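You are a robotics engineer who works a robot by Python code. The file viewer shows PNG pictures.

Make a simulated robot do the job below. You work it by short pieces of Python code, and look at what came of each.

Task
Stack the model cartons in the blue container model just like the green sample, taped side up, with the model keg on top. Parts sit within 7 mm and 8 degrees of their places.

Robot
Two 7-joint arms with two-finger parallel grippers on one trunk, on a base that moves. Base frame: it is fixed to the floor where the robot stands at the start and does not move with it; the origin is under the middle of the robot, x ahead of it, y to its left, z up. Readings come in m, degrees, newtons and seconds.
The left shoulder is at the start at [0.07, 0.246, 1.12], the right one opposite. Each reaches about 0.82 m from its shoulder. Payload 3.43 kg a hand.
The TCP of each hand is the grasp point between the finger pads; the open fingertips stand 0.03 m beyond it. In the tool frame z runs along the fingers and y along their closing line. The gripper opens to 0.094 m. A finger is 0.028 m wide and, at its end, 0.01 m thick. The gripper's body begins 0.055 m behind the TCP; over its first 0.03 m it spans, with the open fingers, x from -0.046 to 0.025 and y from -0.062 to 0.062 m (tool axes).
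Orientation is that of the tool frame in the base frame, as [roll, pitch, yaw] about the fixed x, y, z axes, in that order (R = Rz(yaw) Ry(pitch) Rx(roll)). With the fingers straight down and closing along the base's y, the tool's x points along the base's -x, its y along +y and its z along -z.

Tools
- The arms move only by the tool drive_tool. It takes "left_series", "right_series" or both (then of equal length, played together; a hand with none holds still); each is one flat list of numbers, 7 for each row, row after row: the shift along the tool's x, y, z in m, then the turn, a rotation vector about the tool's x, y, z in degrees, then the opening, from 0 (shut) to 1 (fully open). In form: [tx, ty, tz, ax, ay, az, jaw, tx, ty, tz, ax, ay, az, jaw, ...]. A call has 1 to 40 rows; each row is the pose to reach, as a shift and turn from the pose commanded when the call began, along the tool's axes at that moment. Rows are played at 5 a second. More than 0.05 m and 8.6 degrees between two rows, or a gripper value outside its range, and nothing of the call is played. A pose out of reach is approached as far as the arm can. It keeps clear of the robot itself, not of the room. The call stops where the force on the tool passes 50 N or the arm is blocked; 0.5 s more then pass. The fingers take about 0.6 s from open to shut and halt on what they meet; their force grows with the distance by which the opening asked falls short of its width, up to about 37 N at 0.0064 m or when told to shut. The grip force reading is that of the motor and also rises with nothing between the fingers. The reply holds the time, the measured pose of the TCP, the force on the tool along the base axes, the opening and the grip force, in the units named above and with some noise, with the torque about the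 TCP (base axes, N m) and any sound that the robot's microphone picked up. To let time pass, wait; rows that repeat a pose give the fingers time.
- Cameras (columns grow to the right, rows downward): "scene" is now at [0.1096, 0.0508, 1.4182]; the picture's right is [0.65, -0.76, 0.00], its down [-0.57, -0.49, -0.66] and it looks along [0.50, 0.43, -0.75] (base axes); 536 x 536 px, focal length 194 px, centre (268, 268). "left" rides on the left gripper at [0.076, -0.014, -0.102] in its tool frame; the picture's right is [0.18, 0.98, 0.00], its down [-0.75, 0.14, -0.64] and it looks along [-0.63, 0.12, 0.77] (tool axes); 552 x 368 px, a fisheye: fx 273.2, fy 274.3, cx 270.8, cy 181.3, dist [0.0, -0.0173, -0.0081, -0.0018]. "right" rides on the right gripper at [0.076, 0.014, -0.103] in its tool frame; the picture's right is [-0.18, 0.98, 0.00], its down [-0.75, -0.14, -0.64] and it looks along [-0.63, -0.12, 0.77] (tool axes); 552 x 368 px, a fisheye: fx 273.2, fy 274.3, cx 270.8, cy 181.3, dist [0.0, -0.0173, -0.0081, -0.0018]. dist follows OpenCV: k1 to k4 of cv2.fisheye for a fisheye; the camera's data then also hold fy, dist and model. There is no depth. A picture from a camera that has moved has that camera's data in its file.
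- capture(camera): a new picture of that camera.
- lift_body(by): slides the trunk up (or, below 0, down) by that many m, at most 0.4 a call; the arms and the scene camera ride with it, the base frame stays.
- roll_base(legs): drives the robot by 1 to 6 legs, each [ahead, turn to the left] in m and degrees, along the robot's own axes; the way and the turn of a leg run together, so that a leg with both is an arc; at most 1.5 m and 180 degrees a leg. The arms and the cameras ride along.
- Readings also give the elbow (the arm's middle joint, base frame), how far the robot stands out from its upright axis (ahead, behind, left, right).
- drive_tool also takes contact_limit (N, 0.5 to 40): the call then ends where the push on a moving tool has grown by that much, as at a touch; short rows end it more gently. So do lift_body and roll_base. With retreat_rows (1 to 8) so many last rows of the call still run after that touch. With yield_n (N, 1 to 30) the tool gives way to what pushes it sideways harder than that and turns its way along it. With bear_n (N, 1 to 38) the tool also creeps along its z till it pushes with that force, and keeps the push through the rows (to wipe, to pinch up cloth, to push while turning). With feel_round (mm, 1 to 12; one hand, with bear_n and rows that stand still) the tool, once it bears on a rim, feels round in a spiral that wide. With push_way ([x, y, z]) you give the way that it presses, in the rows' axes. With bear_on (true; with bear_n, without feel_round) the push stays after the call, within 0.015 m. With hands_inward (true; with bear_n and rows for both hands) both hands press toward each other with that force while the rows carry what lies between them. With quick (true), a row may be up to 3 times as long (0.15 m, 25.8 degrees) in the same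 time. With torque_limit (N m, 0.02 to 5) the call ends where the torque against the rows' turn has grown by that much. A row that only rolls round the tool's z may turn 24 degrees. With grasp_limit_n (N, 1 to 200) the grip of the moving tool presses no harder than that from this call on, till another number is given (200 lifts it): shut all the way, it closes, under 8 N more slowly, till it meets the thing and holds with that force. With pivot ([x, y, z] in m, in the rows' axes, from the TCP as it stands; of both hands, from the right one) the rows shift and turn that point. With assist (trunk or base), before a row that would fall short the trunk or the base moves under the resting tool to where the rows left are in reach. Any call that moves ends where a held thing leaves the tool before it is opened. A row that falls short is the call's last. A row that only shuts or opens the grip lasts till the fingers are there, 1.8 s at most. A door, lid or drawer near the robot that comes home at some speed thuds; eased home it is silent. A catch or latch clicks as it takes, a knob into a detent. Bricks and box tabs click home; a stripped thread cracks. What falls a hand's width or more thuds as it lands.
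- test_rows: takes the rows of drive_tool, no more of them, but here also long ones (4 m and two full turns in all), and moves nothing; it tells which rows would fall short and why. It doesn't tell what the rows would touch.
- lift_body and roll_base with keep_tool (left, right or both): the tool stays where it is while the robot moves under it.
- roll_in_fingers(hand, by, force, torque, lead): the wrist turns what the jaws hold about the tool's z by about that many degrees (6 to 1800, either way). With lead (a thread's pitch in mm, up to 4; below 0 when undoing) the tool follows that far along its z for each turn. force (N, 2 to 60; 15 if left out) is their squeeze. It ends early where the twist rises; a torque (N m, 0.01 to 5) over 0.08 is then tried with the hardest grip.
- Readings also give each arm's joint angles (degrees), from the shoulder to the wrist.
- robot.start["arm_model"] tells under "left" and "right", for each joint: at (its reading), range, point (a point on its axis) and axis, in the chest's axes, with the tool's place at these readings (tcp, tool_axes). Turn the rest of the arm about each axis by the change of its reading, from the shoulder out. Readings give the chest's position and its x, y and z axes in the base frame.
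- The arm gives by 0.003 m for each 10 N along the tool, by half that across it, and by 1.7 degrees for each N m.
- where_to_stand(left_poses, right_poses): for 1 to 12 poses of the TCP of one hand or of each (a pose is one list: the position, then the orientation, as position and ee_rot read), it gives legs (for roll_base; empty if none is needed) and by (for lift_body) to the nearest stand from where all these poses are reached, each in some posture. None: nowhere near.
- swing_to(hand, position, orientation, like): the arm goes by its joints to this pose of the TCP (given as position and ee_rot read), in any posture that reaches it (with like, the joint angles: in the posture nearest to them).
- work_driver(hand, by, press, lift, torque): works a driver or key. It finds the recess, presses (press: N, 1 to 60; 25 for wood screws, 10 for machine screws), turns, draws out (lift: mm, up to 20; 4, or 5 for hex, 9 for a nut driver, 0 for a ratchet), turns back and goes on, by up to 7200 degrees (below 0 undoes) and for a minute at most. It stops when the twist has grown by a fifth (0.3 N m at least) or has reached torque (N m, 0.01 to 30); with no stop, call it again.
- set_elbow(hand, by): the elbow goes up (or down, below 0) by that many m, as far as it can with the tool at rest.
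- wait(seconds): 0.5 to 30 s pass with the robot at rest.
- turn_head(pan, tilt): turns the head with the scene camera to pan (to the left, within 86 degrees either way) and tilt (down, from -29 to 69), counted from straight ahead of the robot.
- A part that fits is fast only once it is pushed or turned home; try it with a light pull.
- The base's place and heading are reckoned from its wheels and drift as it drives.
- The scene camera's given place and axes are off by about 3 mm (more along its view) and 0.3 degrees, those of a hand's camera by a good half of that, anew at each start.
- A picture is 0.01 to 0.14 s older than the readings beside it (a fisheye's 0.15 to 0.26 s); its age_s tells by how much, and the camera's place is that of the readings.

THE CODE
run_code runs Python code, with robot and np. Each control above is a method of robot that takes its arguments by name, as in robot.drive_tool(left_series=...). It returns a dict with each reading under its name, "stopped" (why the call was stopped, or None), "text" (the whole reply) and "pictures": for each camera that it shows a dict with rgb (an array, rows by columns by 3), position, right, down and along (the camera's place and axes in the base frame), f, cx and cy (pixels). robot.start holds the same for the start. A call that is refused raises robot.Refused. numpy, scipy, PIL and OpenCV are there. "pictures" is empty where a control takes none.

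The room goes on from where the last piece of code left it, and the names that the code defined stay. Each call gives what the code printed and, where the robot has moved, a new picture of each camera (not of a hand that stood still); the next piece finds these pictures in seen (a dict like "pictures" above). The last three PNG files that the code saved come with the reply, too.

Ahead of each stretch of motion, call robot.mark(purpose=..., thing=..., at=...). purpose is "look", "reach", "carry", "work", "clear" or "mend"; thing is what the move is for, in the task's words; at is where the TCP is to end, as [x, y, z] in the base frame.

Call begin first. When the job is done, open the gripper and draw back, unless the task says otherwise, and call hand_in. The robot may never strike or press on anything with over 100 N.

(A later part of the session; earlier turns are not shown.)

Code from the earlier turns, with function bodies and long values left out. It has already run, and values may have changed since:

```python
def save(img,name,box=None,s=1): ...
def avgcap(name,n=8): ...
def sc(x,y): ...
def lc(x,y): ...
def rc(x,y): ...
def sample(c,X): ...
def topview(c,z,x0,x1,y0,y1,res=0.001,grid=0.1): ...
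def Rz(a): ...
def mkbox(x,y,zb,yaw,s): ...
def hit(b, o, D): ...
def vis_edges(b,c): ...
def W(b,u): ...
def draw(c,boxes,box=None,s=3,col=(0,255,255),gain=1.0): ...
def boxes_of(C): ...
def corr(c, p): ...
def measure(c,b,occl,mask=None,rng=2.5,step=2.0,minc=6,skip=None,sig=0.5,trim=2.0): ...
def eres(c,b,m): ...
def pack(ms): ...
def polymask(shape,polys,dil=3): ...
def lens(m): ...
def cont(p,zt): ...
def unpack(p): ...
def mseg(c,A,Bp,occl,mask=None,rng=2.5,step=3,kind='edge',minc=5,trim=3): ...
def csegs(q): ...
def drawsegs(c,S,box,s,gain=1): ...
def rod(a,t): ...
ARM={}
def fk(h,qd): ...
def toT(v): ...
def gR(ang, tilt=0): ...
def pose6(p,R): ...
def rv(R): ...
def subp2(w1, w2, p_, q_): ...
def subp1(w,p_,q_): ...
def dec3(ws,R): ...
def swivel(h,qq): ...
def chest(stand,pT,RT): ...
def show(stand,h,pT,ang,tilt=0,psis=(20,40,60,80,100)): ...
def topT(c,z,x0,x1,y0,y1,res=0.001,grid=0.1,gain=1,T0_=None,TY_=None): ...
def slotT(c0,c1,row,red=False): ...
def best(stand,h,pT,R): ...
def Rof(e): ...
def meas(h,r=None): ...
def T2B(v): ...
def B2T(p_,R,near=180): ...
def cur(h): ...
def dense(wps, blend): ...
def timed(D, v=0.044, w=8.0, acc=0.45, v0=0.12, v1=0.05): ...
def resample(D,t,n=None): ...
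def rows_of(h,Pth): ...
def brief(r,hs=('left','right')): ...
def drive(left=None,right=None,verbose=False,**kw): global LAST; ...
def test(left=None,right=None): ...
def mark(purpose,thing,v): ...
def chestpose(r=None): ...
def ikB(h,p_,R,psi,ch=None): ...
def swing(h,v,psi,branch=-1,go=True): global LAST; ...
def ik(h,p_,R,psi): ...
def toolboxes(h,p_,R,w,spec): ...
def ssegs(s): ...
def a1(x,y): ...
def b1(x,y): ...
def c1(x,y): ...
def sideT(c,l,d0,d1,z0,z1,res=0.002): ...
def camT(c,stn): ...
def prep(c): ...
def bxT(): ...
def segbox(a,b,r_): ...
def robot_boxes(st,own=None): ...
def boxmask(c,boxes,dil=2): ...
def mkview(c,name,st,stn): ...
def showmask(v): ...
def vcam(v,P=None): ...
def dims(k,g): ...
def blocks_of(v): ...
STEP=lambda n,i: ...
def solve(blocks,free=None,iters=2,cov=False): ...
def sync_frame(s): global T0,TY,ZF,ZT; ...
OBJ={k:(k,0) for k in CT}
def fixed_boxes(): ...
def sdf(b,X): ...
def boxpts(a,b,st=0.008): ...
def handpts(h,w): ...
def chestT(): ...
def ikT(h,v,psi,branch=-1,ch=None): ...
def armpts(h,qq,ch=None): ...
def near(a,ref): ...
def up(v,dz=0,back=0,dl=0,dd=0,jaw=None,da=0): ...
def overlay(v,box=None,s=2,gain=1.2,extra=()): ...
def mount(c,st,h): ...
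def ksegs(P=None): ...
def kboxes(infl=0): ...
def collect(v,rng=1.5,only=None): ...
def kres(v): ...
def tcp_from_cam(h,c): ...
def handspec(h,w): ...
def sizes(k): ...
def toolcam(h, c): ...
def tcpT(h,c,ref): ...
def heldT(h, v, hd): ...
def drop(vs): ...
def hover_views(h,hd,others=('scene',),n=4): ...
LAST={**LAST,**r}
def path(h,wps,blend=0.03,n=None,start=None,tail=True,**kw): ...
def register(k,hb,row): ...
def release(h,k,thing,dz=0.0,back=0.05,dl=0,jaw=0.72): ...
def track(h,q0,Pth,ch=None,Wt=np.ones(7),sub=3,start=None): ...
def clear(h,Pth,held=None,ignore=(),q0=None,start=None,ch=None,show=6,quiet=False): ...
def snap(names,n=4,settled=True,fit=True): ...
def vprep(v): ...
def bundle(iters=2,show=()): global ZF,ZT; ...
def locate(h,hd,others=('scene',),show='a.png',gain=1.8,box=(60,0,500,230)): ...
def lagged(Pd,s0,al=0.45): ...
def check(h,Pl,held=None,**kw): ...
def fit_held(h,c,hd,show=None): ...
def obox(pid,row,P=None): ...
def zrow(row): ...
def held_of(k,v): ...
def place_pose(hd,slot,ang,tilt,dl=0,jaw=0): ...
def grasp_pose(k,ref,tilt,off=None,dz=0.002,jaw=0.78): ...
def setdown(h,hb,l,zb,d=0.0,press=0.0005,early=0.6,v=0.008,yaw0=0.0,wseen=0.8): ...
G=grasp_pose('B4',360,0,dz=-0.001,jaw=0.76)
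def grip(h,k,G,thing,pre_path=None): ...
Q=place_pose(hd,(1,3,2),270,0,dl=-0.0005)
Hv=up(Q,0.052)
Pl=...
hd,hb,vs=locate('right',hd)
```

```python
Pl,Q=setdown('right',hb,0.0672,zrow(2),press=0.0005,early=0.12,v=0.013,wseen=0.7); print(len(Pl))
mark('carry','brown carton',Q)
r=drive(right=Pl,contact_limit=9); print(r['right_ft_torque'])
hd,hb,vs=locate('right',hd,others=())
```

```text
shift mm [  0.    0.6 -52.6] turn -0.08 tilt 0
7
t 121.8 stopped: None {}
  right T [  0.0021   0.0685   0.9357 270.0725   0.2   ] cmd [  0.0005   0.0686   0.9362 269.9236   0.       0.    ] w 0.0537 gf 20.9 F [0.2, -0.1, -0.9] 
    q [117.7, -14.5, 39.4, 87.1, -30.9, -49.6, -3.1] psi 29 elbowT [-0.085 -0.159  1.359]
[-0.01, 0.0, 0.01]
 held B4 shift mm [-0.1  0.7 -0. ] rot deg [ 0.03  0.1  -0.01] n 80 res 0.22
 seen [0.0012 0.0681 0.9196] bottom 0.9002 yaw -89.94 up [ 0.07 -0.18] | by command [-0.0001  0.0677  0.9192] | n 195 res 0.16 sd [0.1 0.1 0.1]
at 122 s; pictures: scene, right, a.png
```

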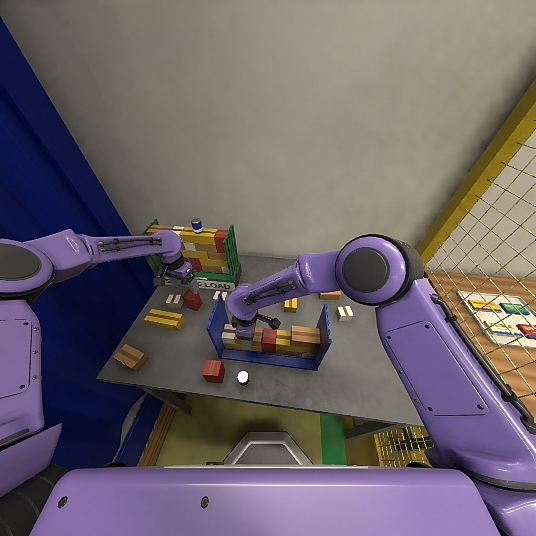

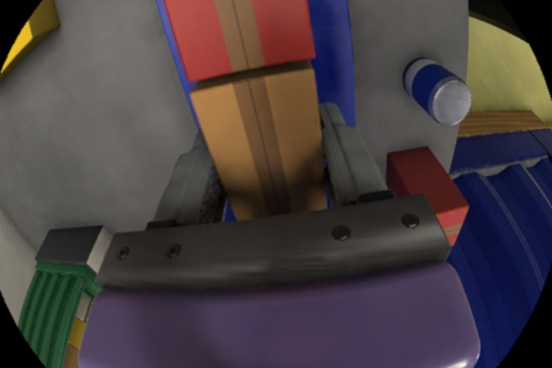

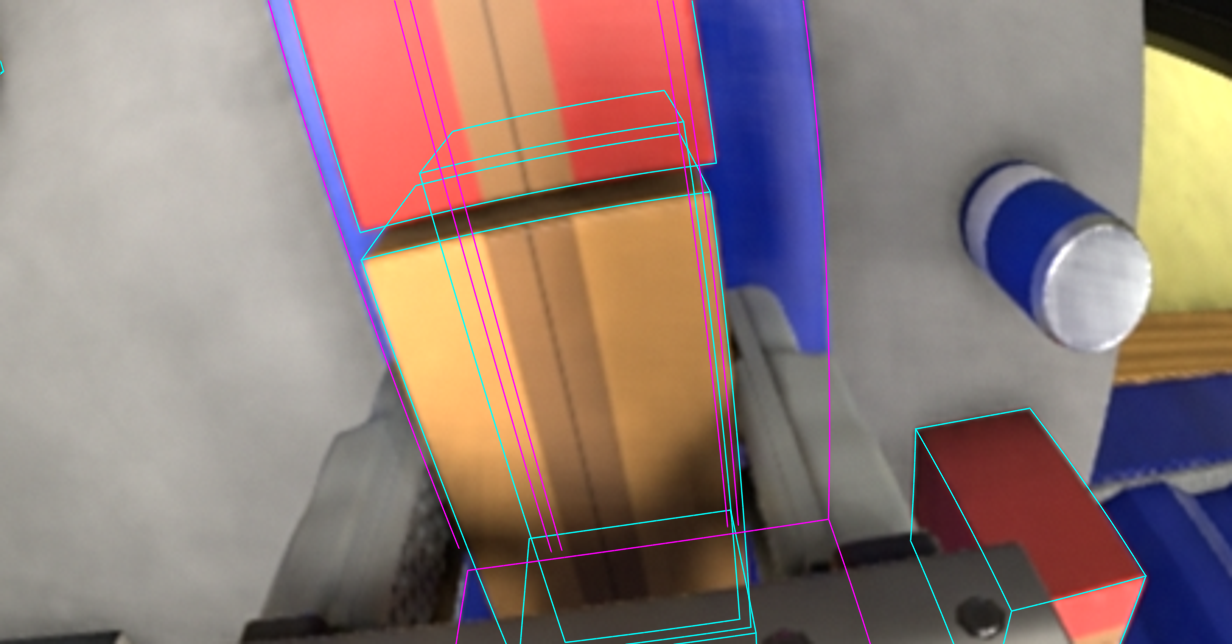

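```python
register('B4',hb,2)
r=release('right','B4','brown carton',back=0.05)
vs=snap(['right','scene'],settled=False); bundle(show=['B4p','W2p','Y1p','R2p','R1'])
G=grasp_pose('R1',180,12,off=0.004,dz=-0.002,jaw=0.76); print(G)
Pl=path('right',[[-0.06,0.06,1.025,245,4,0.74],[-0.135,0.125,1.02,200,10,0.76],up(G,0.0,back=0.075),G],blend=[0.04,0.04,0.03],tail=False)
q1=check('right',Pl); t=test(right=Pl)
hd=held_of('R1',G); Q=place_pose(hd,(0,1,3),270,12,dl=0.0005); clear('right',[Q],hd,start=up(Q,0.01),q0=ikT('right',up(Q,0.01),30))
```

```text
t 123.4 stopped: None {}
  right T [  0.002    0.0691   0.9862 270.1725   0.1   ] cmd [  0.0005   0.0686   0.9862 269.9236   0.       0.72  ] w 0.0678 gf 0.1 F [0.0, 0.1, 0.3] 
    q [124.2, -11.6, 42.9, 90.1, -26.7, -54.4, -2.9] psi 29 elbowT [-0.096 -0.175  1.388]
bundle 20098 0.130 [0.8479 0.0424 0.0875 0.1326 0.0495 0.0388 0.0789 0.04  ] [0.3168 0.1186 0.8603 1.0646 0.056  0.1187 0.0034 0.0042] 20s
  B4p [ 0.0012  0.0683 90.1404]
  W2p [ 0.0003  0.1347 89.8432]
  Y1p [ 0.0001  0.0887 90.0736]
  R2p [-0.     -0.0009 89.9468]
  R1 [-0.1141  0.1606  2.8726]
[ -0.1181   0.1604   0.9248 182.8726  12.       0.76  ]
 clear right (15 rows): finger-R1 9.5@14, finger-B4 19.8@0, body-wl 25.1@15, finger-keg 25.6@15, finger-W2 38.8@0, arm-OTHER 89.2@12
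   joint margins [  7 -33  93  36 138 110  92] end q [152 -56  44  88   9 -33  78] psi -12
   with lag: finger-R1 8.8@14, finger-B4 19.4@0, body-wl 25.6@16, finger-keg 26.7@16, finger-W2 38.1@0
test(15 rows): every row is in reach
 clear right (1 rows): held-W2 1.3@1, held-wl 1.7@0, held-B4 2.5@1, finger-wl 7.9@0, body-wl 14.3@1, held-Y1 41.3@1
   joint margins [ 44  10 101  58 142 117 163] end q [125 -13  46  86 -22 -47  -9] psi 30
at 123 s; pictures: scene, right
```

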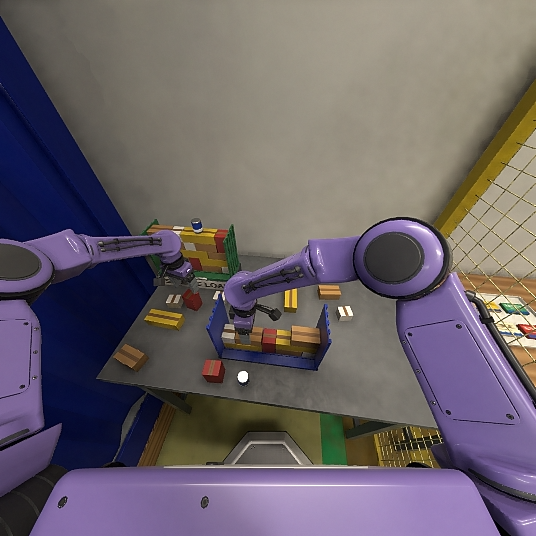

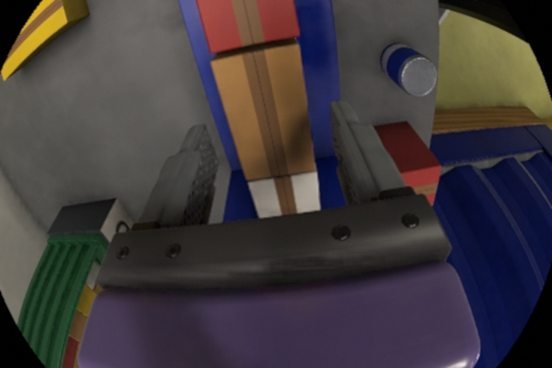

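```python
def track(h,q0,Pth,ch=None,sub=3,start=None,mg=5.0):
    c_,Rc_=ch or chestT(); qq=np.array(q0,float); out=[]; prev=Pth[0] if start is None else start; rg=ARM[h]['rng']
    for v in Pth:
        for s_ in range(1,sub+1):
            u=prev+(v-prev)*s_/sub; pt_=Rc_.T@(u[:3]-c_); Rt=Rc_.T@gR(u[3],u[4])
            for it in range(3):
                p_,R,pts,axs=fk(h,qq); J=np.r_[np.cross(axs,p_-pts).T,axs.T]; e=np.r_[pt_-p_,rv(Rt@R.T)]
                dq=np.degrees(J.T@np.linalg.solve(J@J.T+1e-6*np.eye(6),e)); bad=((qq+dq<rg[:,0]+mg)&(dq<0))|((qq+dq>rg[:,1]-mg)&(dq>0)); bad[3]=False
                if bad.any(): J=J*~bad; dq=np.degrees(J.T@np.linalg.solve(J@J.T+1e-6*np.eye(6),e))
                qq=qq+dq
        out.append(qq.copy()); prev=v
    return np.array(out)
q1=check('right',Pl)
for ps in(50,60,75,90):
    qq=ikT('right',G,ps)
    if qq is not None: X,rad=armpts('right',qq); print(ps,np.round(qq),{k:round((sdf(b,X)-rad).min(),3) for k,b in kboxes().items() if k[0]=='w'},np.round(X[0],3))
```

```text
clear right (15 rows): finger-R1 9.5@14, finger-B4 19.8@0, body-wl 25.1@15, finger-keg 25.6@15, arm-OTHER 85.3@11, finger-W2 38.8@0
   joint margins [27  5 77 36 89 81 34] end q [ 93 -18  65  88 -75 -82 137] psi 70
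   with lag: finger-R1 8.8@14, finger-B4 19.4@0, body-wl 25.6@16, finger-keg 26.7@16, finger-W2 38.1@0
60 [100. -21.  61.  88. -70. -74. 134.] {'wl': np.float64(0.064), 'wr': np.float64(0.155)} [-0.085 -0.122  1.281]
75 [ 90. -17.  68.  88. -77. -86. 137.] {'wl': np.float64(0.063), 'wr': np.float64(0.111)} [-0.072 -0.141  1.237]
90 [ 79. -13.  75.  88. -83. -98. 139.] {'wl': np.float64(0.062), 'wr': np.float64(0.063)} [-0.071 -0.157  1.189]
at 123 s; pictures: none, as the robot has not moved
```

```python
hd=grip('right','R1',G,'red carton',Pl)
Q=place_pose(hd,(0,1,3),270,12,dl=0.0005); Hv=up(Q,0.013,dl=-0.005); print(Q)
Pl=path('right',[up(G,0.135,jaw=0,dd=-0.012,dl=-0.02,da=18),[-0.055,0.075,1.06,252,12,0],up(Hv,0.028,dl=-0.02),Hv],blend=[0.06,0.04,0.02])
q1=check('right',Pl,hd); t=test(right=Pl)
```

```text
t 129.5 stopped: None {}
  right T [ -0.1175   0.1605   0.9243 182.9454  12.1   ] cmd [ -0.1181   0.1604   0.9248 182.8726  12.       0.    ] w 0.0541 gf 20.2 F [-0.5, 0.0, -0.3] 
    q [83.6, -14.1, 71.9, 88.5, -80.0, -92.8, 139.0] psi 83 elbowT [-0.069 -0.15   1.208]
 held R1 shift mm [-0.6  0.7  0.2] rot deg [-0.21  0.59  0.15] n 155 res 0.2
[  0.0007   0.1308   1.0173 270.      12.       0.    ]
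 clear right (16 rows): held-wl 6.2@16, finger-wl 13.6@16, held-W2 13.9@16, held-B4 14.4@16, body-wl 25.7@0, held-floor 32.5@0
   joint margins [77 10 47 35 84 59 34] end q [  76    6  100   88  -72 -103   29] psi 106
   with lag: held-wl 6.6@17, finger-wl 14.0@17, held-W2 14.5@17, held-B4 14.9@17, body-wl 25.4@0
test(16 rows): every row is in reach
at 130 s; pictures: scene, right
```

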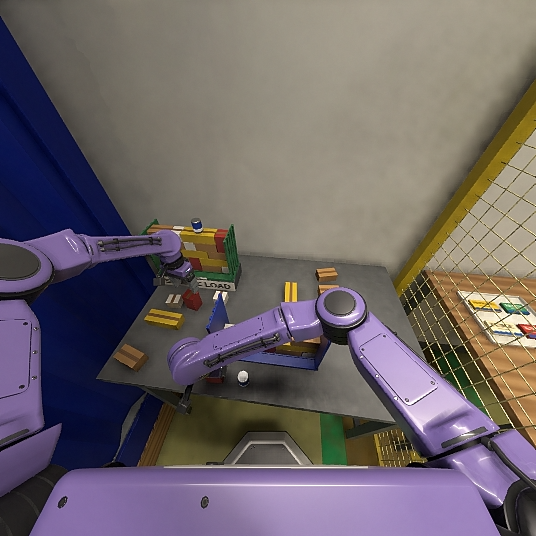

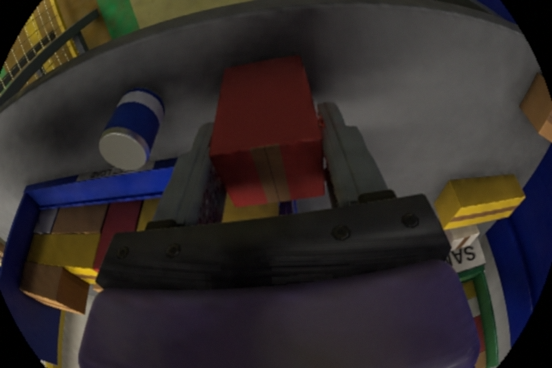

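```python
q1,o,_=clear('right',np.r_[Pl,[Q]],hd,quiet=True); arm=[(k,round(d*1000),i) for (pn,k),(d,i) in o if pn=='arm'][:4]; print(arm, np.round(armpts('right',q1)[0][0],3))
if arm[0][1]>30:
    mark('carry','red carton',Q)
    r=drive(right=Pl)
    hd,hb,vs=locate('right',hd)
```

```text
[('OTHER', 88, 3.0), ('wr', 62, 17.0), ('wl', 67, 0.5), ('B3', 149, 17.0)] [-0.049 -0.24   1.175]
t 133.1 stopped: None {}
  right T [  0.0015   0.1261   1.0303 269.9871  12.    ] cmd [  0.0007   0.1258   1.0303 270.      12.       0.    ] w 0.0541 gf 20.9 F [-0.6, -0.6, -0.2] 
    q [75.2, 5.3, 99.5, 87.3, -72.4, -102.9, 28.8] psi 106 elbowT [-0.047 -0.245  1.182]
 held R1 shift mm [-0.1  0.9 -0.2] rot deg [-0.18  0.31  0.2 ] n 158 res 0.19
 seen [0.001  0.1297 0.9931] bottom 0.9537 yaw -90.08 up [0.13 0.82] | by command [-0.0002  0.1305  0.993 ] | n 167 res 0.18 sd [0.2 0.3 0.2]
at 133 s; pictures: scene, right, a.png
```

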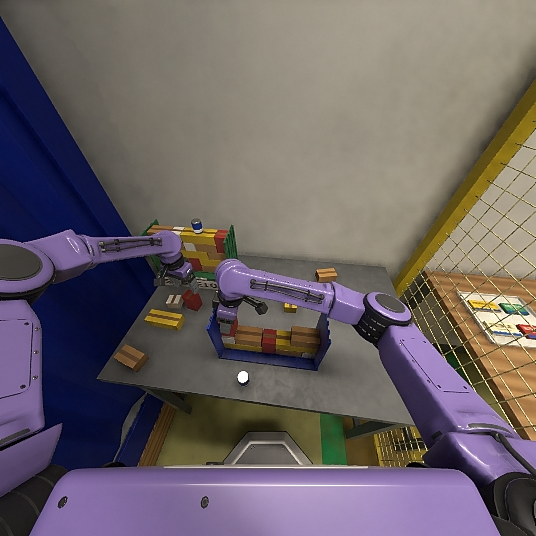

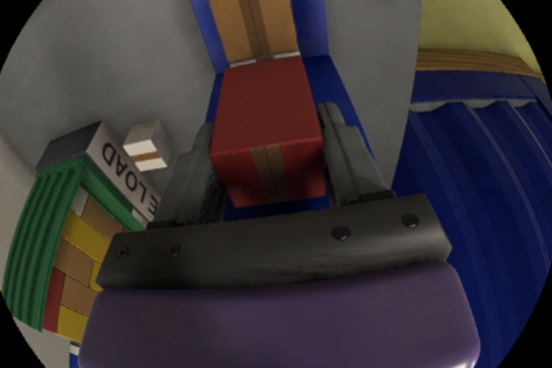

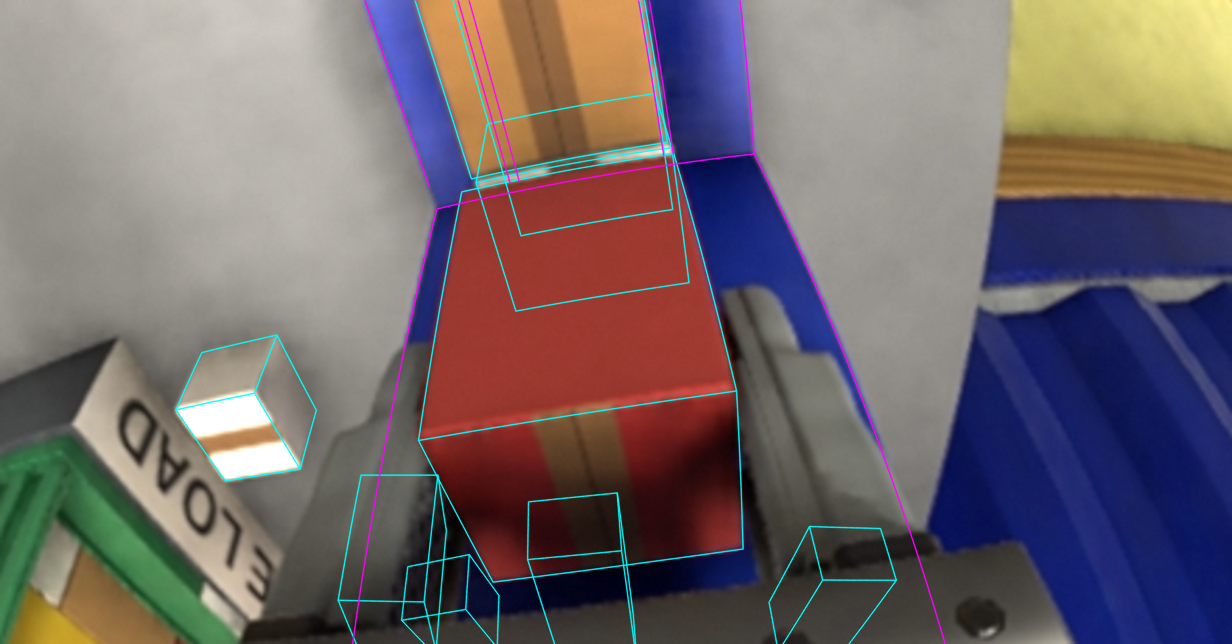

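```python
def level(hb):
    yaw=np.degrees(np.arctan2(hb['R'][1,0],hb['R'][0,0])); return dict(hb,R=Rz(yaw))
Pl,Q=setdown('right',level(hb),0.1353,zrow(3),press=0.0008,wseen=np.array([0.8,0.4])); print(len(Pl))
mark('carry','red carton',Q)
r=drive(right=Pl,contact_limit=9); print(r['right_ft_torque'])
hd,hb,vs=locate('right',hd)
save(overlay(vs[1],(200,290,370,400),7,1.2,[hb]),'b.png')
```

```text
shift mm [ -0.8   5.1 -14. ] turn 0.08 tilt 0
5
t 134.7 stopped: None {}
  right T [ -0.0002   0.1317   1.0163 269.9663  12.1   ] cmd [ -0.0001   0.131    1.0163 270.0819  12.       0.    ] w 0.0541 gf 20.8 F [-0.4, -0.9, 0.6] 
    q [73.7, 4.4, 99.2, 86.3, -74.4, -101.9, 28.2] psi 107 elbowT [-0.048 -0.24   1.171]
[0.06, 0.02, 0.04]
 held R1 shift mm [-0.   0.8  0. ] rot deg [-0.15 -0.02  0.23] n 161 res 0.28
 seen [-0.0008  0.1356  0.9788] bottom 0.9394 yaw -90.14 up [0.18 0.76] | by command [-0.001   0.1357  0.979 ] | n 177 res 0.21 sd [0.2 0.2 0.2]
at 135 s; pictures: scene, right, a.png, b.png
```

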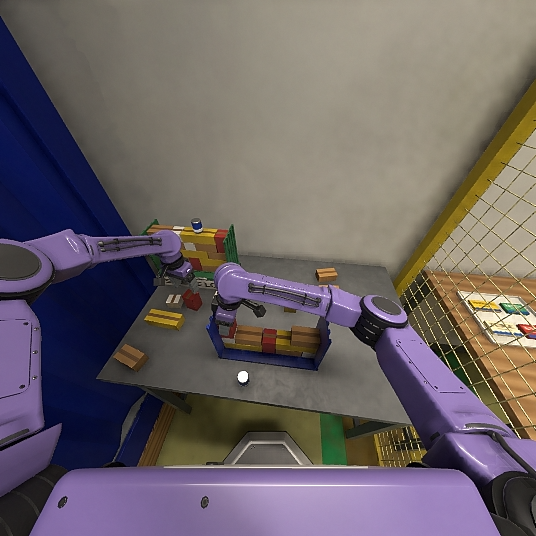

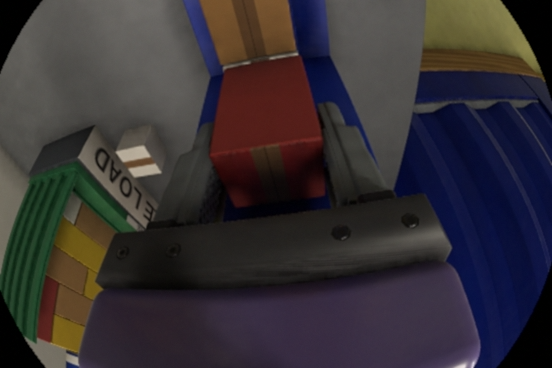

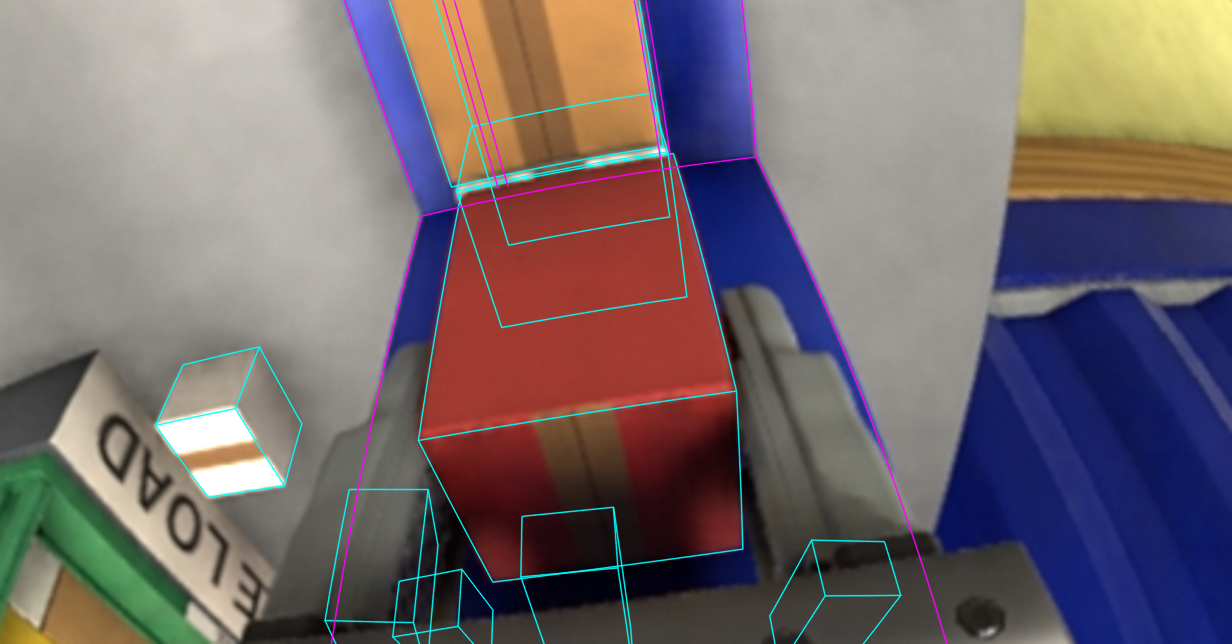

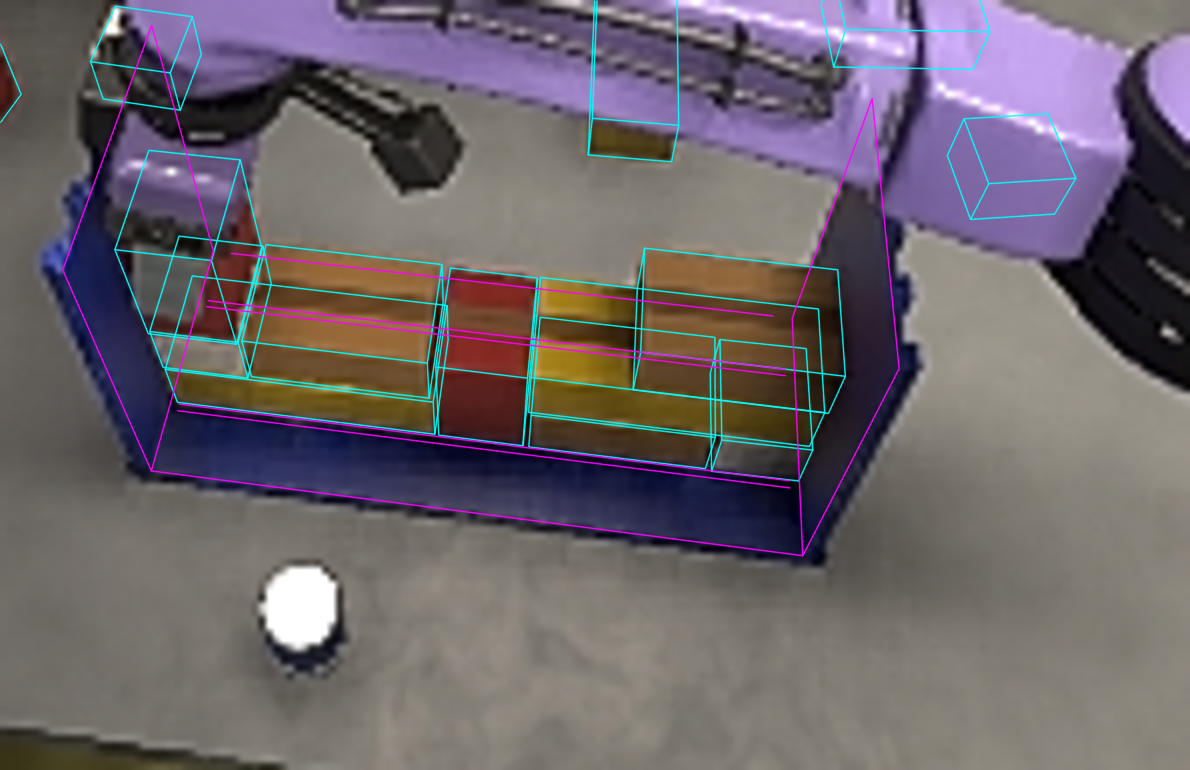

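```python
register('R1',hb,3)
r=release('right','R1','red carton',back=0.05)
vs=snap(['right','scene'],settled=False); bundle(show=['R1p','B4p','W2p','W3','Y2','B5'])
def armclear(o): return [(k,round(d*1000),i) for (pn,k),(d,i) in o if pn=='arm'][:3]
for ref in(360,180):
  G=grasp_pose('W3',ref,4,dz=-0.001,jaw=0.76)
  Pl=path('right',[[0.09,0.03,1.12,270+(G[3]-270)*.25,8,0.74],up(G,0.19,dd=0.005,dl=0.04,da=(270-G[3])*.15),up(G,0.07),G],blend=[0.07,0.08,0.03],tail=False)
  for ps in(None,60):
    q0=None if ps is None else ikT('right',cur('right'),ps)
    print(ref,ps); q1,o,_=clear('right',Pl,q0=q0); print('   ',armclear(o))
  t=test(right=Pl)
```

```text
t 136.3 stopped: None {}
  right T [  0.0002   0.121    1.0649 269.9663  12.1   ] cmd [ -0.0001   0.1206   1.0652 270.0819  12.       0.72  ] w 0.0677 gf 0.0 F [-0.5, 0.1, -0.2] 
    q [78.3, 6.1, 101.7, 89.3, -67.6, -106.6, 31.7] psi 106 elbowT [-0.044 -0.246  1.198]
bundle 21506 0.133 [0.848  0.0424 0.0876 0.1327 0.0495 0.0388 0.0789 0.04  ] [0.3168 0.1187 0.8603 1.0647 0.056  0.1188 0.0033 0.0042] 21s
  R1p [-0.0009  0.135  89.6855]
  B4p [ 0.0012  0.0686 90.1802]
  W2p [ 0.0003  0.1349 89.851 ]
  W3 [ 0.1641 -0.2853 11.0174]
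  Y2 [ 0.2211 -0.067   1.6092]
  B5 [ 0.2661 -0.2347 95.9243]
360 None
 clear right (18 rows): finger-table 7.0@18, finger-W3 9.5@17, finger-R1 17.9@0, finger-wl 22.6@0, finger-wr 37.2@8, body-W3 48.7@18
   joint margins [89 30  5 55 74 19 48] end q [  40   35  142   74  -90 -119 -124] psi 128
    [('wr', 93, 0.5), ('W3', 134, 18.0), ('OTHER', 169, 0.5)]
360 60
 clear right (18 rows): finger-table 7.0@18, finger-W3 9.5@17, finger-R1 17.9@0, finger-wl 22.6@0, finger-wr 37.2@8, body-W3 48.7@18
   joint margins [58 27 64 55 97 56 42] end q [  76   46   82   74  -67  -87 -130] psi 82
    [('wr', 114, 18.0), ('fence', 123, 14.0), ('W3', 134, 18.0)]
test(18 rows): every row is in reach
180 None
 clear right (17 rows): finger-table 7.0@17, finger-W3 9.5@16, finger-R1 17.6@0, finger-wl 22.9@0, body-W3 48.7@17, finger-wr 52.6@9
   joint margins [ 83  30  44  50  83  50 114] end q [ 65  52  96  83 -81 -85  52] psi 91
    [('wr', 94, 0.5), ('fence', 101, 13.0), ('W3', 133, 17.0)]
180 60
 clear right (17 rows): finger-table 7.0@17, finger-W3 9.5@16, finger-R1 17.6@0, finger-wl 22.9@0, body-W3 48.7@17, finger-wr 52.6@9
   joint margins [ 45  27  79  50 107  86 129] end q [104  39  37  83 -57 -53  41] psi 48
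    [('wr', 105, 17.0), ('W3', 133, 17.0), ('OTHER', 165, 0.5)]
test(17 rows): every row is in reach
at 136 s; pictures: scene, right
```

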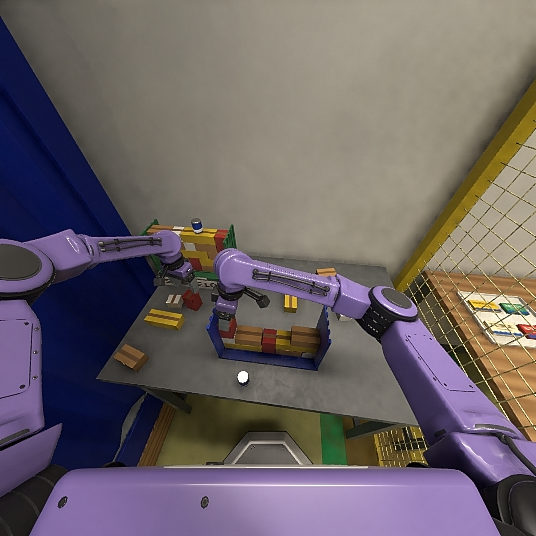

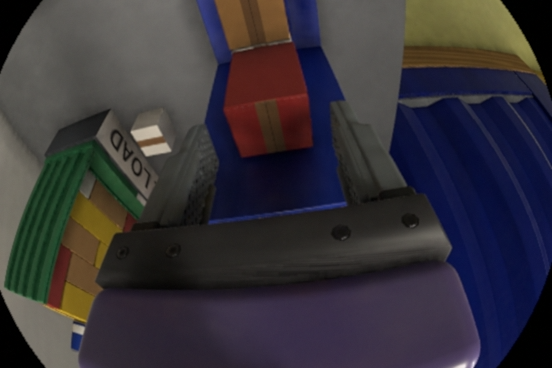

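```python
def simseq(h,q0,legs,ch=None):
    s=cur(h); out=[]
    for nm,wps,bl in legs:
        Pl=path(h,wps,blend=bl,start=s); qs=track(h,q0,Pl,ch,sub=2,start=s); fx=fixed_boxes()
        cl={k:min((sdf(fx[k],X)-rad).min() for X,rad in [armpts(h,x,ch) for x in qs]) for k in('wl','wr','fence','curtain','sample')}
        k=min(cl,key=cl.get); mg=np.minimum(qs-ARM[h]['rng'][:,0],ARM[h]['rng'][:,1]-qs).min(0)
        print('  %-6s %s %.0f mm, psi %.0f, margins'%(nm,k,cl[k]*1000,swivel(h,qs[-1])),np.round(mg).astype(int)); q0=qs[-1]; s=Pl[-1]
    return q0
GW=grasp_pose('W3',180,4,dz=-0.001,jaw=0.76); QW=place_pose(held_of('W3',GW),(1,2,3),270,4)
GY=grasp_pose('Y2',180,0,dz=-0.001,jaw=0.76); QY=place_pose(held_of('Y2',GY),(2,5,3),270,0)
GB=grasp_pose('B5',270,8,dz=-0.001,jaw=0.76); QB=place_pose(held_of('B5',GB),(1,3,4),270,8)
legs=[('W3',[[0.09,0.03,1.12,250,8,0.74],up(GW,0.19,dl=0.04),GW],0.07),('W3p',[up(GW,0.15),[0.13,0,1.04,255,4,0],up(QW,0.06),QW],0.06),
      ('Y2',[up(QW,0.06),up(GY,0.14),GY],0.06),('Y2p',[up(GY,0.16),up(QY,0.07),QY],0.06),('B5',[up(QY,0.07),up(GB,0.15),GB],0.06),('B5p',[up(GB,0.19),[0.12,0,1.08,270,8,0],up(QB,0.06),QB],0.06)]
for ps in(None,75,60,45):
    q0=LAST['right_joint angles'] if ps is None else ikT('right',cur('right'),ps); print(ps,np.round(armpts('right',q0)[0][0],3)); simseq('right',q0,legs)
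```

```text
None [-0.043 -0.247  1.198]
  W3     wr 97 mm, psi 90, margins [ 83  31  44  49  83  50 104]
  W3p    wr 52 mm, psi 103, margins [ 89  31  47  51  85  53 111]
  Y2     wr 11 mm, psi 94, margins [85 28 51 32 92 54 98]
  Y2p    wr 22 mm, psi 103, margins [84 30 50 36 93 48 96]
  B5     wr 64 mm, psi 113, margins [ 91  40  30  22  84  47 114]
  B5p    wr 69 mm, psi 106, margins [ 90  38  29  28  85  43 118]
75 [-0.043 -0.248  1.302]
  W3     wr 100 mm, psi 64, margins [ 55  31  69  49  97  75 115]
  W3p    wl 79 mm, psi 73, margins [ 60  28  74  51  98  77 120]
  Y2     wr 30 mm, psi 60, margins [ 65  25  75  32 105  77 108]
  Y2p    wr 44 mm, psi 72, margins [ 63  26  77  36 102  75 107]
  B5     wr 88 mm, psi 80, margins [ 65  41  66  22 104  68 111]
  B5p    wr 101 mm, psi 72, margins [ 65  36  66  28 105  63 114]
60 [-0.057 -0.235  1.349]
  W3     wr 101 mm, psi 48, margins [ 42  27  80  49 108  87 124]
  W3p    wl 78 mm, psi 57, margins [ 47  23  84  51 108  87 128]
  Y2     wr 38 mm, psi 44, margins [ 56  21  85  32 114  85 114]
  Y2p    wr 51 mm, psi 57, margins [ 52  23  89  36 109  83 114]
  B5     wr 89 mm, psi 67, margins [ 54  37  80  22 110  75 109]
  B5p    wr 102 mm, psi 57, margins [ 54  31  80  28 113  69 111]
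45 [-0.08  -0.214  1.39 ]
  W3     wr 102 mm, psi 30, margins [ 33  22  90  49 125  96 137]
  W3p    wl 76 mm, psi 42, margins [ 38  17  94  51 124  96 141]
  Y2     wr 43 mm, psi 29, margins [ 48  17  95  32 125  90 120]
  Y2p    wr 56 mm, psi 41, margins [ 42  18  99  36 119  88 120]
  B5     wr 89 mm, psi 55, margins [ 43  28  92  22 121  80 107]
  B5p    wr 103 mm, psi 42, margins [ 44  24  93  28 125  75 109]
at 136 s; pictures: none, as the robot has not moved
```

```python
G=GW; mark('reach','white carton',G)
r=robot.set_elbow(hand='right',by=0.145); LAST={**LAST,**r}; brief(r,['right']); print(r['chest position'])
Pl=path('right',[[0.09,0.03,1.12,250,8,0.74],up(G,0.18,dd=0.005,dl=0.04,da=12),up(G,0.07),G],blend=[0.07,0.08,0.03],tail=False)
q1=check('right',Pl); t=test(right=Pl)
```

```text
t 137.8 stopped: None {}
  right T [  0.0001   0.1213   1.065  269.9601  12.1   ] cmd [ -0.0001   0.1206   1.0652 270.0757  12.       0.72  ] w 0.0677 gf 0.1 F [0.3, -0.1, -0.1] 
    q [111.7, 3.0, 68.1, 89.3, -46.4, -69.4, 13.6] psi 60 elbowT [-0.059 -0.237  1.345]
[0.1002, 0.189, 1.2499]
 clear right (17 rows): finger-table 7.0@17, finger-W3 9.5@16, finger-R1 17.5@0, finger-wl 22.8@0, body-W3 48.7@17, finger-wr 51.7@10
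   joint margins [ 46  27  79  50 107  86 128] end q [104  40  37  83 -57 -53  42] psi 49
   with lag: finger-W3 9.0@16, finger-table 9.2@18, finger-R1 16.6@0, finger-wl 21.2@0, body-W3 50.9@18
test(17 rows): every row is in reach
at 138 s; pictures: scene
```

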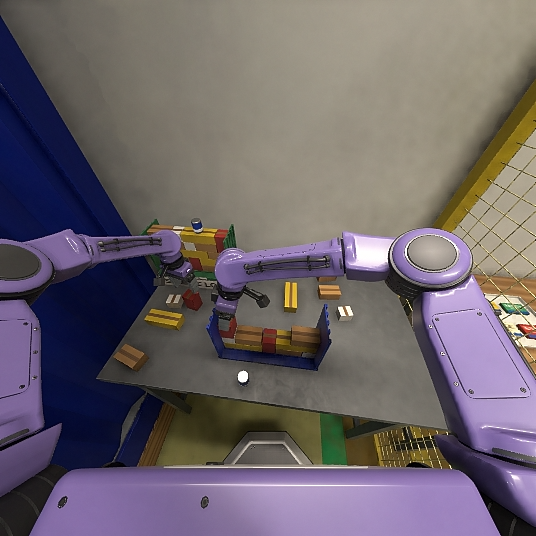

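```python
hd=grip('right','W3',G,'white carton',Pl)
Q=place_pose(hd,(1,2,3),270,4,dl=0.0); Hv=up(Q,0.013,dl=-0.005); print(Q)
Pl=path('right',[up(G,0.125,jaw=0,dd=0.012,dl=0.02,da=8),[0.165,-0.06,1.03,243,4,0],up(Hv,0.035,dl=-0.025,dd=0.01),Hv],blend=[0.07,0.09,0.03])
q1=check('right',Pl,hd); t=test(right=Pl)
```

```text
t 142.8 stopped: None {}
  right T [  0.163   -0.2858   0.8856 191.1737   3.9   ] cmd [  0.163   -0.2855   0.8857 191.0174   4.       0.    ] w 0.0533 gf 20.5 F [-0.5, 0.1, -0.6] 
    q [105.1, 39.1, 35.8, 83.1, -56.1, -52.8, 40.9] psi 48 elbowT [-0.074 -0.421  1.289]
 held W3 shift mm [1.1 0.7 0.1] rot deg [-0.05 -0.66 -0.02] n 143 res 0.22
[  0.0007   0.09     0.9783 270.       4.       0.    ]
 clear right (17 rows): held-R1 7.2@17, finger-R1 13.8@17, held-B4 14.0@17, finger-table 14.1@0, held-W2 16.2@17, finger-B4 21.4@17
   joint margins [ 52  24  85  51 108  89 131] end q [108   1  61  90 -50 -69  14] psi 57
   with lag: held-R1 7.7@18, finger-table 11.0@0, finger-R1 14.2@18, held-B4 14.5@18, held-W2 16.8@18
test(17 rows): every row is in reach
at 143 s; pictures: scene, right
```

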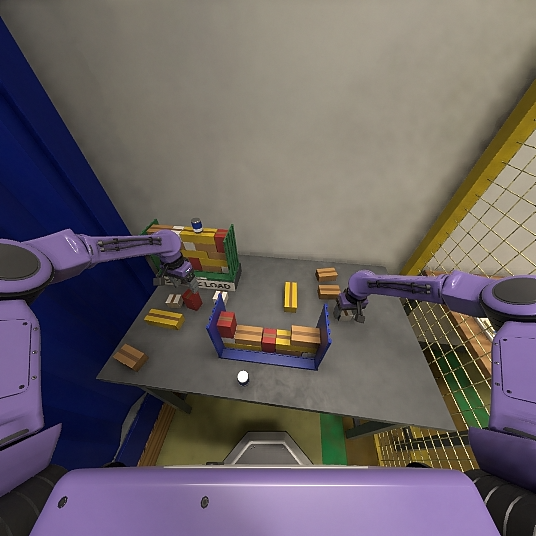

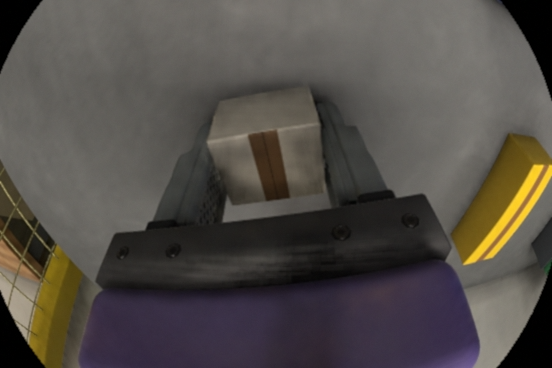

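```python
mark('carry','white carton',Q)
r=drive(right=Pl)
hd,hb,vs=locate('right',hd)
```

```text
t 146.4 stopped: None {}
  right T [ -0.0001   0.0858   0.9911 269.9601   3.9   ] cmd [  0.0007   0.085    0.9913 270.       4.       0.    ] w 0.0533 gf 19.7 F [0.0, -0.6, -1.1] 
    q [108.1, 1.1, 60.7, 89.7, -50.1, -69.1, 14.5] psi 57 elbowT [-0.052 -0.228  1.323]
 held W3 shift mm [ 0.3  0.8 -0.6] rot deg [-0.05 -0.23  0.06] n 146 res 0.2
 seen [0.0003 0.0845 0.9742] bottom 0.9548 yaw -90.14 up [-0.03 -0.87] | by command [-0.0001  0.0847  0.9733] | n 172 res 0.25 sd [0.2 0.2 0.2]
at 146 s; pictures: scene, right, a.png
```

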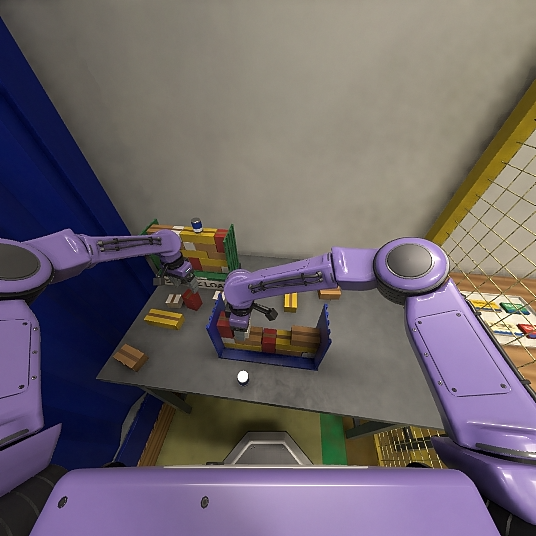

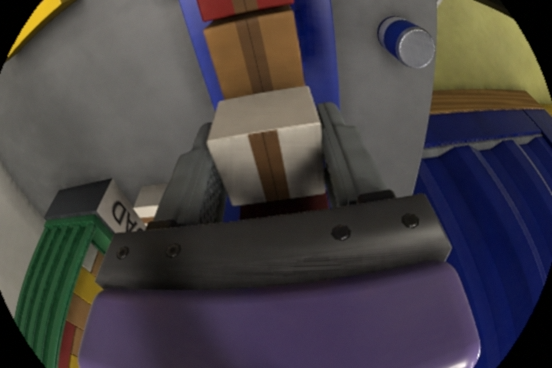

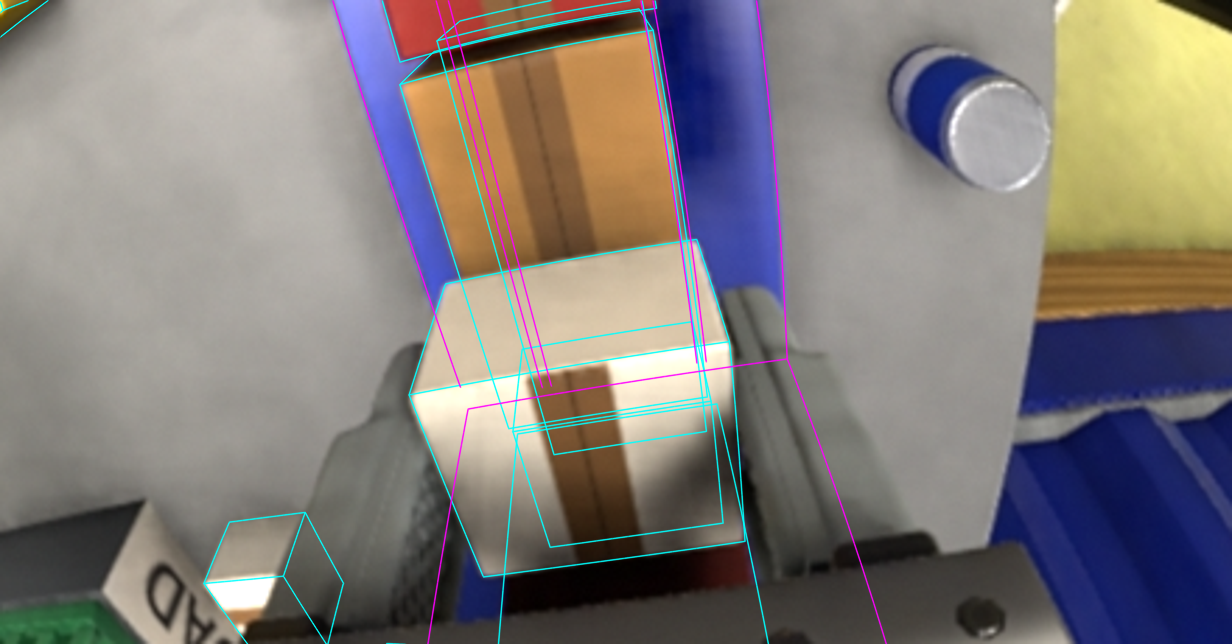

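```python
Pl,Q=setdown('right',level(hb),0.0897,zrow(3),press=0.0008,wseen=np.array([0.8,0.4])); print(len(Pl))
mark('carry','white carton',Q)
r=drive(right=Pl,contact_limit=9); print(r['right_ft_torque'])
hd,hb,vs=locate('right',hd,others=())
```

```text
shift mm [ -0.2   5.1 -14.4] turn 0.14 tilt 0
5
t 147.7 stopped: None {}
  right T [  0.0012   0.0885   0.9769 269.8601   3.9   ] cmd [  0.0005   0.0901   0.977  270.1434   4.       0.    ] w 0.0533 gf 20.0 F [0.2, -0.4, -0.1] 
    q [105.4, 0.3, 60.9, 88.1, -52.3, -69.0, 15.0] psi 59 elbowT [-0.049 -0.223  1.312]
[0.01, 0.0, 0.02]
 held W3 shift mm [-0.1  0.7  0.3] rot deg [-0.02  0.01  0.1 ] n 146 res 0.2
 seen [0.     0.0912 0.9602] bottom 0.9408 yaw -90.12 up [ 0.11 -0.93] | by command [-0.0003  0.0899  0.9587] | n 143 res 0.18 sd [0.2 0.2 0.2]
at 148 s; pictures: scene, right, a.png
```

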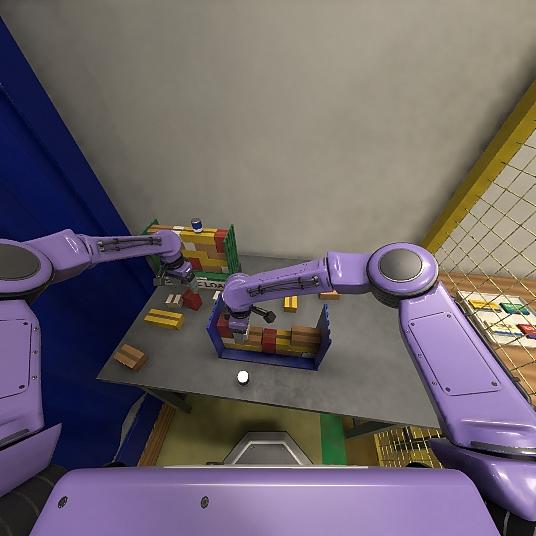

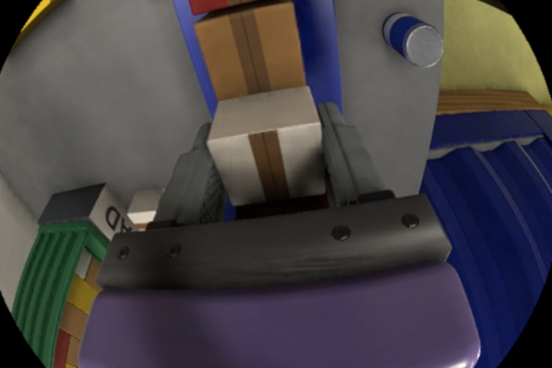

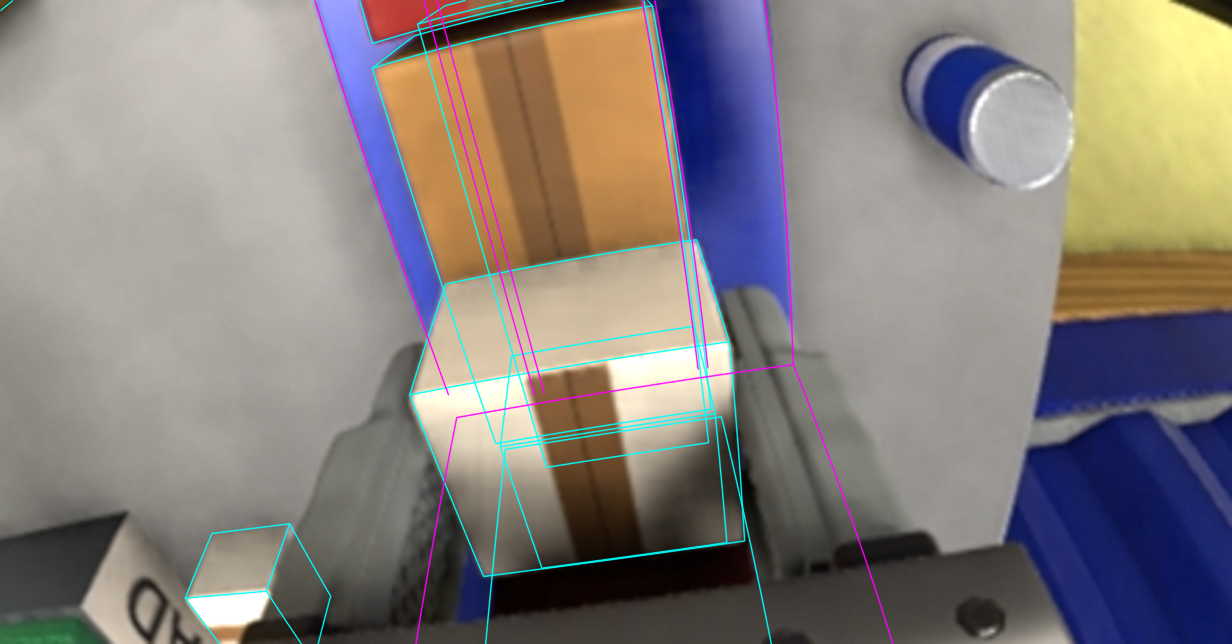

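```python
register('W3',hb,3)
r=release('right','W3','white carton',back=0.05)
vs=snap(['right','scene'],settled=False); bundle(show=['W3p','R1p','B3p','Y2'])
G=grasp_pose('Y2',180,0,dz=-0.001,jaw=0.76); print(G)
Pl=path('right',[[0.05,0.06,1.06,258,3,0.74],up(G,0.15,dd=-0.005,dl=0.01,da=8),up(G,0.06),G],blend=[0.04,0.07,0.03],tail=False)
q1=check('right',Pl); t=test(right=Pl)
```

```text
t 149.3 stopped: None {}
  right T [  0.0021   0.0869   1.0273 269.7601   4.    ] cmd [  0.0005   0.0866   1.0268 270.1434   4.       0.72  ] w 0.0677 gf 0.1 F [0.1, 0.1, 0.0] 
    q [111.3, 2.3, 63.2, 90.3, -46.0, -73.0, 14.9] psi 57 elbowT [-0.056 -0.233  1.342]
bundle 22678 0.133 [0.848  0.0425 0.0877 0.1327 0.0496 0.0388 0.0789 0.04  ] [0.3169 0.1188 0.8603 1.0647 0.056  0.1188 0.0033 0.0042] 20s
  W3p [ 0.      0.0902 89.429 ]
  R1p [-0.0008  0.135  89.7392]
  B3p [ 0.     -0.1141 90.0109]
  Y2 [ 0.2212 -0.067   1.6096]
[  0.2212  -0.067    0.8858 181.6096   0.       0.76  ]
 clear right (16 rows): finger-table 7.8@16, finger-Y2 9.5@15, finger-R1 14.5@0, arm-wr 37.8@16, finger-W3 20.7@0, body-wl 39.9@0
   joint margins [ 55  22  84  33 119  83 116] end q [ 88  -1  42  35 -29 -73  53] psi 44
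   with lag: finger-Y2 9.1@16, finger-table 10.1@17, finger-R1 13.9@0, finger-W3 19.7@0, arm-wr 39.8@17
test(16 rows): every row is in reach
at 149 s; pictures: scene, right
```

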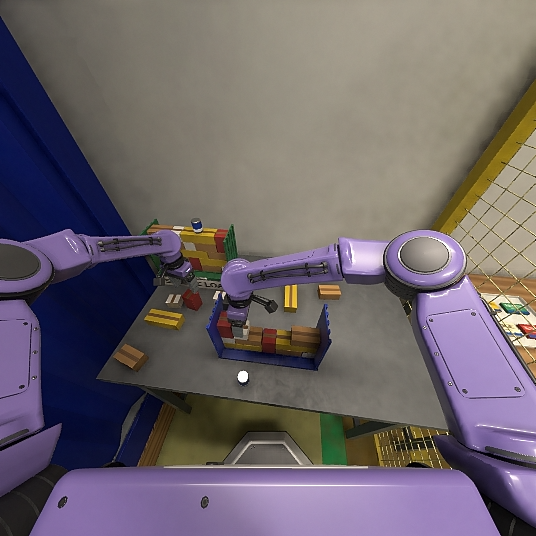

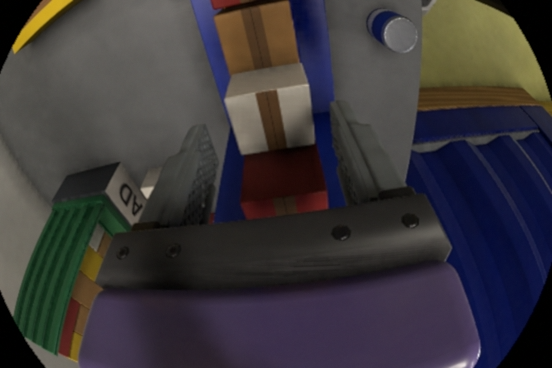

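```python
hd=grip('right','Y2',G,'yellow carton',Pl)
Q=place_pose(hd,(2,5,3),270,0,dl=-0.0007); Hv=up(Q,0.052); print(Q)
Pl=path('right',[up(G,0.175,jaw=0,dd=-0.015,dl=0.01,da=22),up(Hv,0.04,dd=0.01,da=-3),Hv],blend=[0.09,0.03])
q1=check('right',Pl,hd); t=test(right=Pl)
```

```text
t 153.9 stopped: None {}
  right T [  0.2198  -0.0674   0.8862 181.7602  -0.1   ] cmd [  0.2212  -0.067    0.8858 181.6096   0.       0.    ] w 0.0539 gf 21.4 F [-0.3, -0.5, 1.1] 
    q [87.5, -1.1, 41.9, 35.9, -28.8, -72.8, 52.7] psi 44 elbowT [-0.043 -0.223  1.218]
 held Y2 shift mm [-0.4  0.5  0.1] rot deg [0.   0.17 0.18] n 103 res 0.13
[  0.0005  -0.0011   0.9782 270.       0.       0.    ]
 clear right (16 rows): held-W3 13.4@16, held-B3 13.7@16, finger-table 15.2@0, arm-wr 45.2@0, held-R1 47.7@13, held-B4 53.0@16
   joint margins [ 50  22  87  36 116  83 119] end q [117  15  59 105 -48 -74  14] psi 56
   with lag: finger-table 12.0@0, held-W3 14.0@17, held-B3 14.3@17, arm-wr 42.6@0, held-R1 48.1@15
test(16 rows): every row is in reach
at 154 s; pictures: scene, right
```

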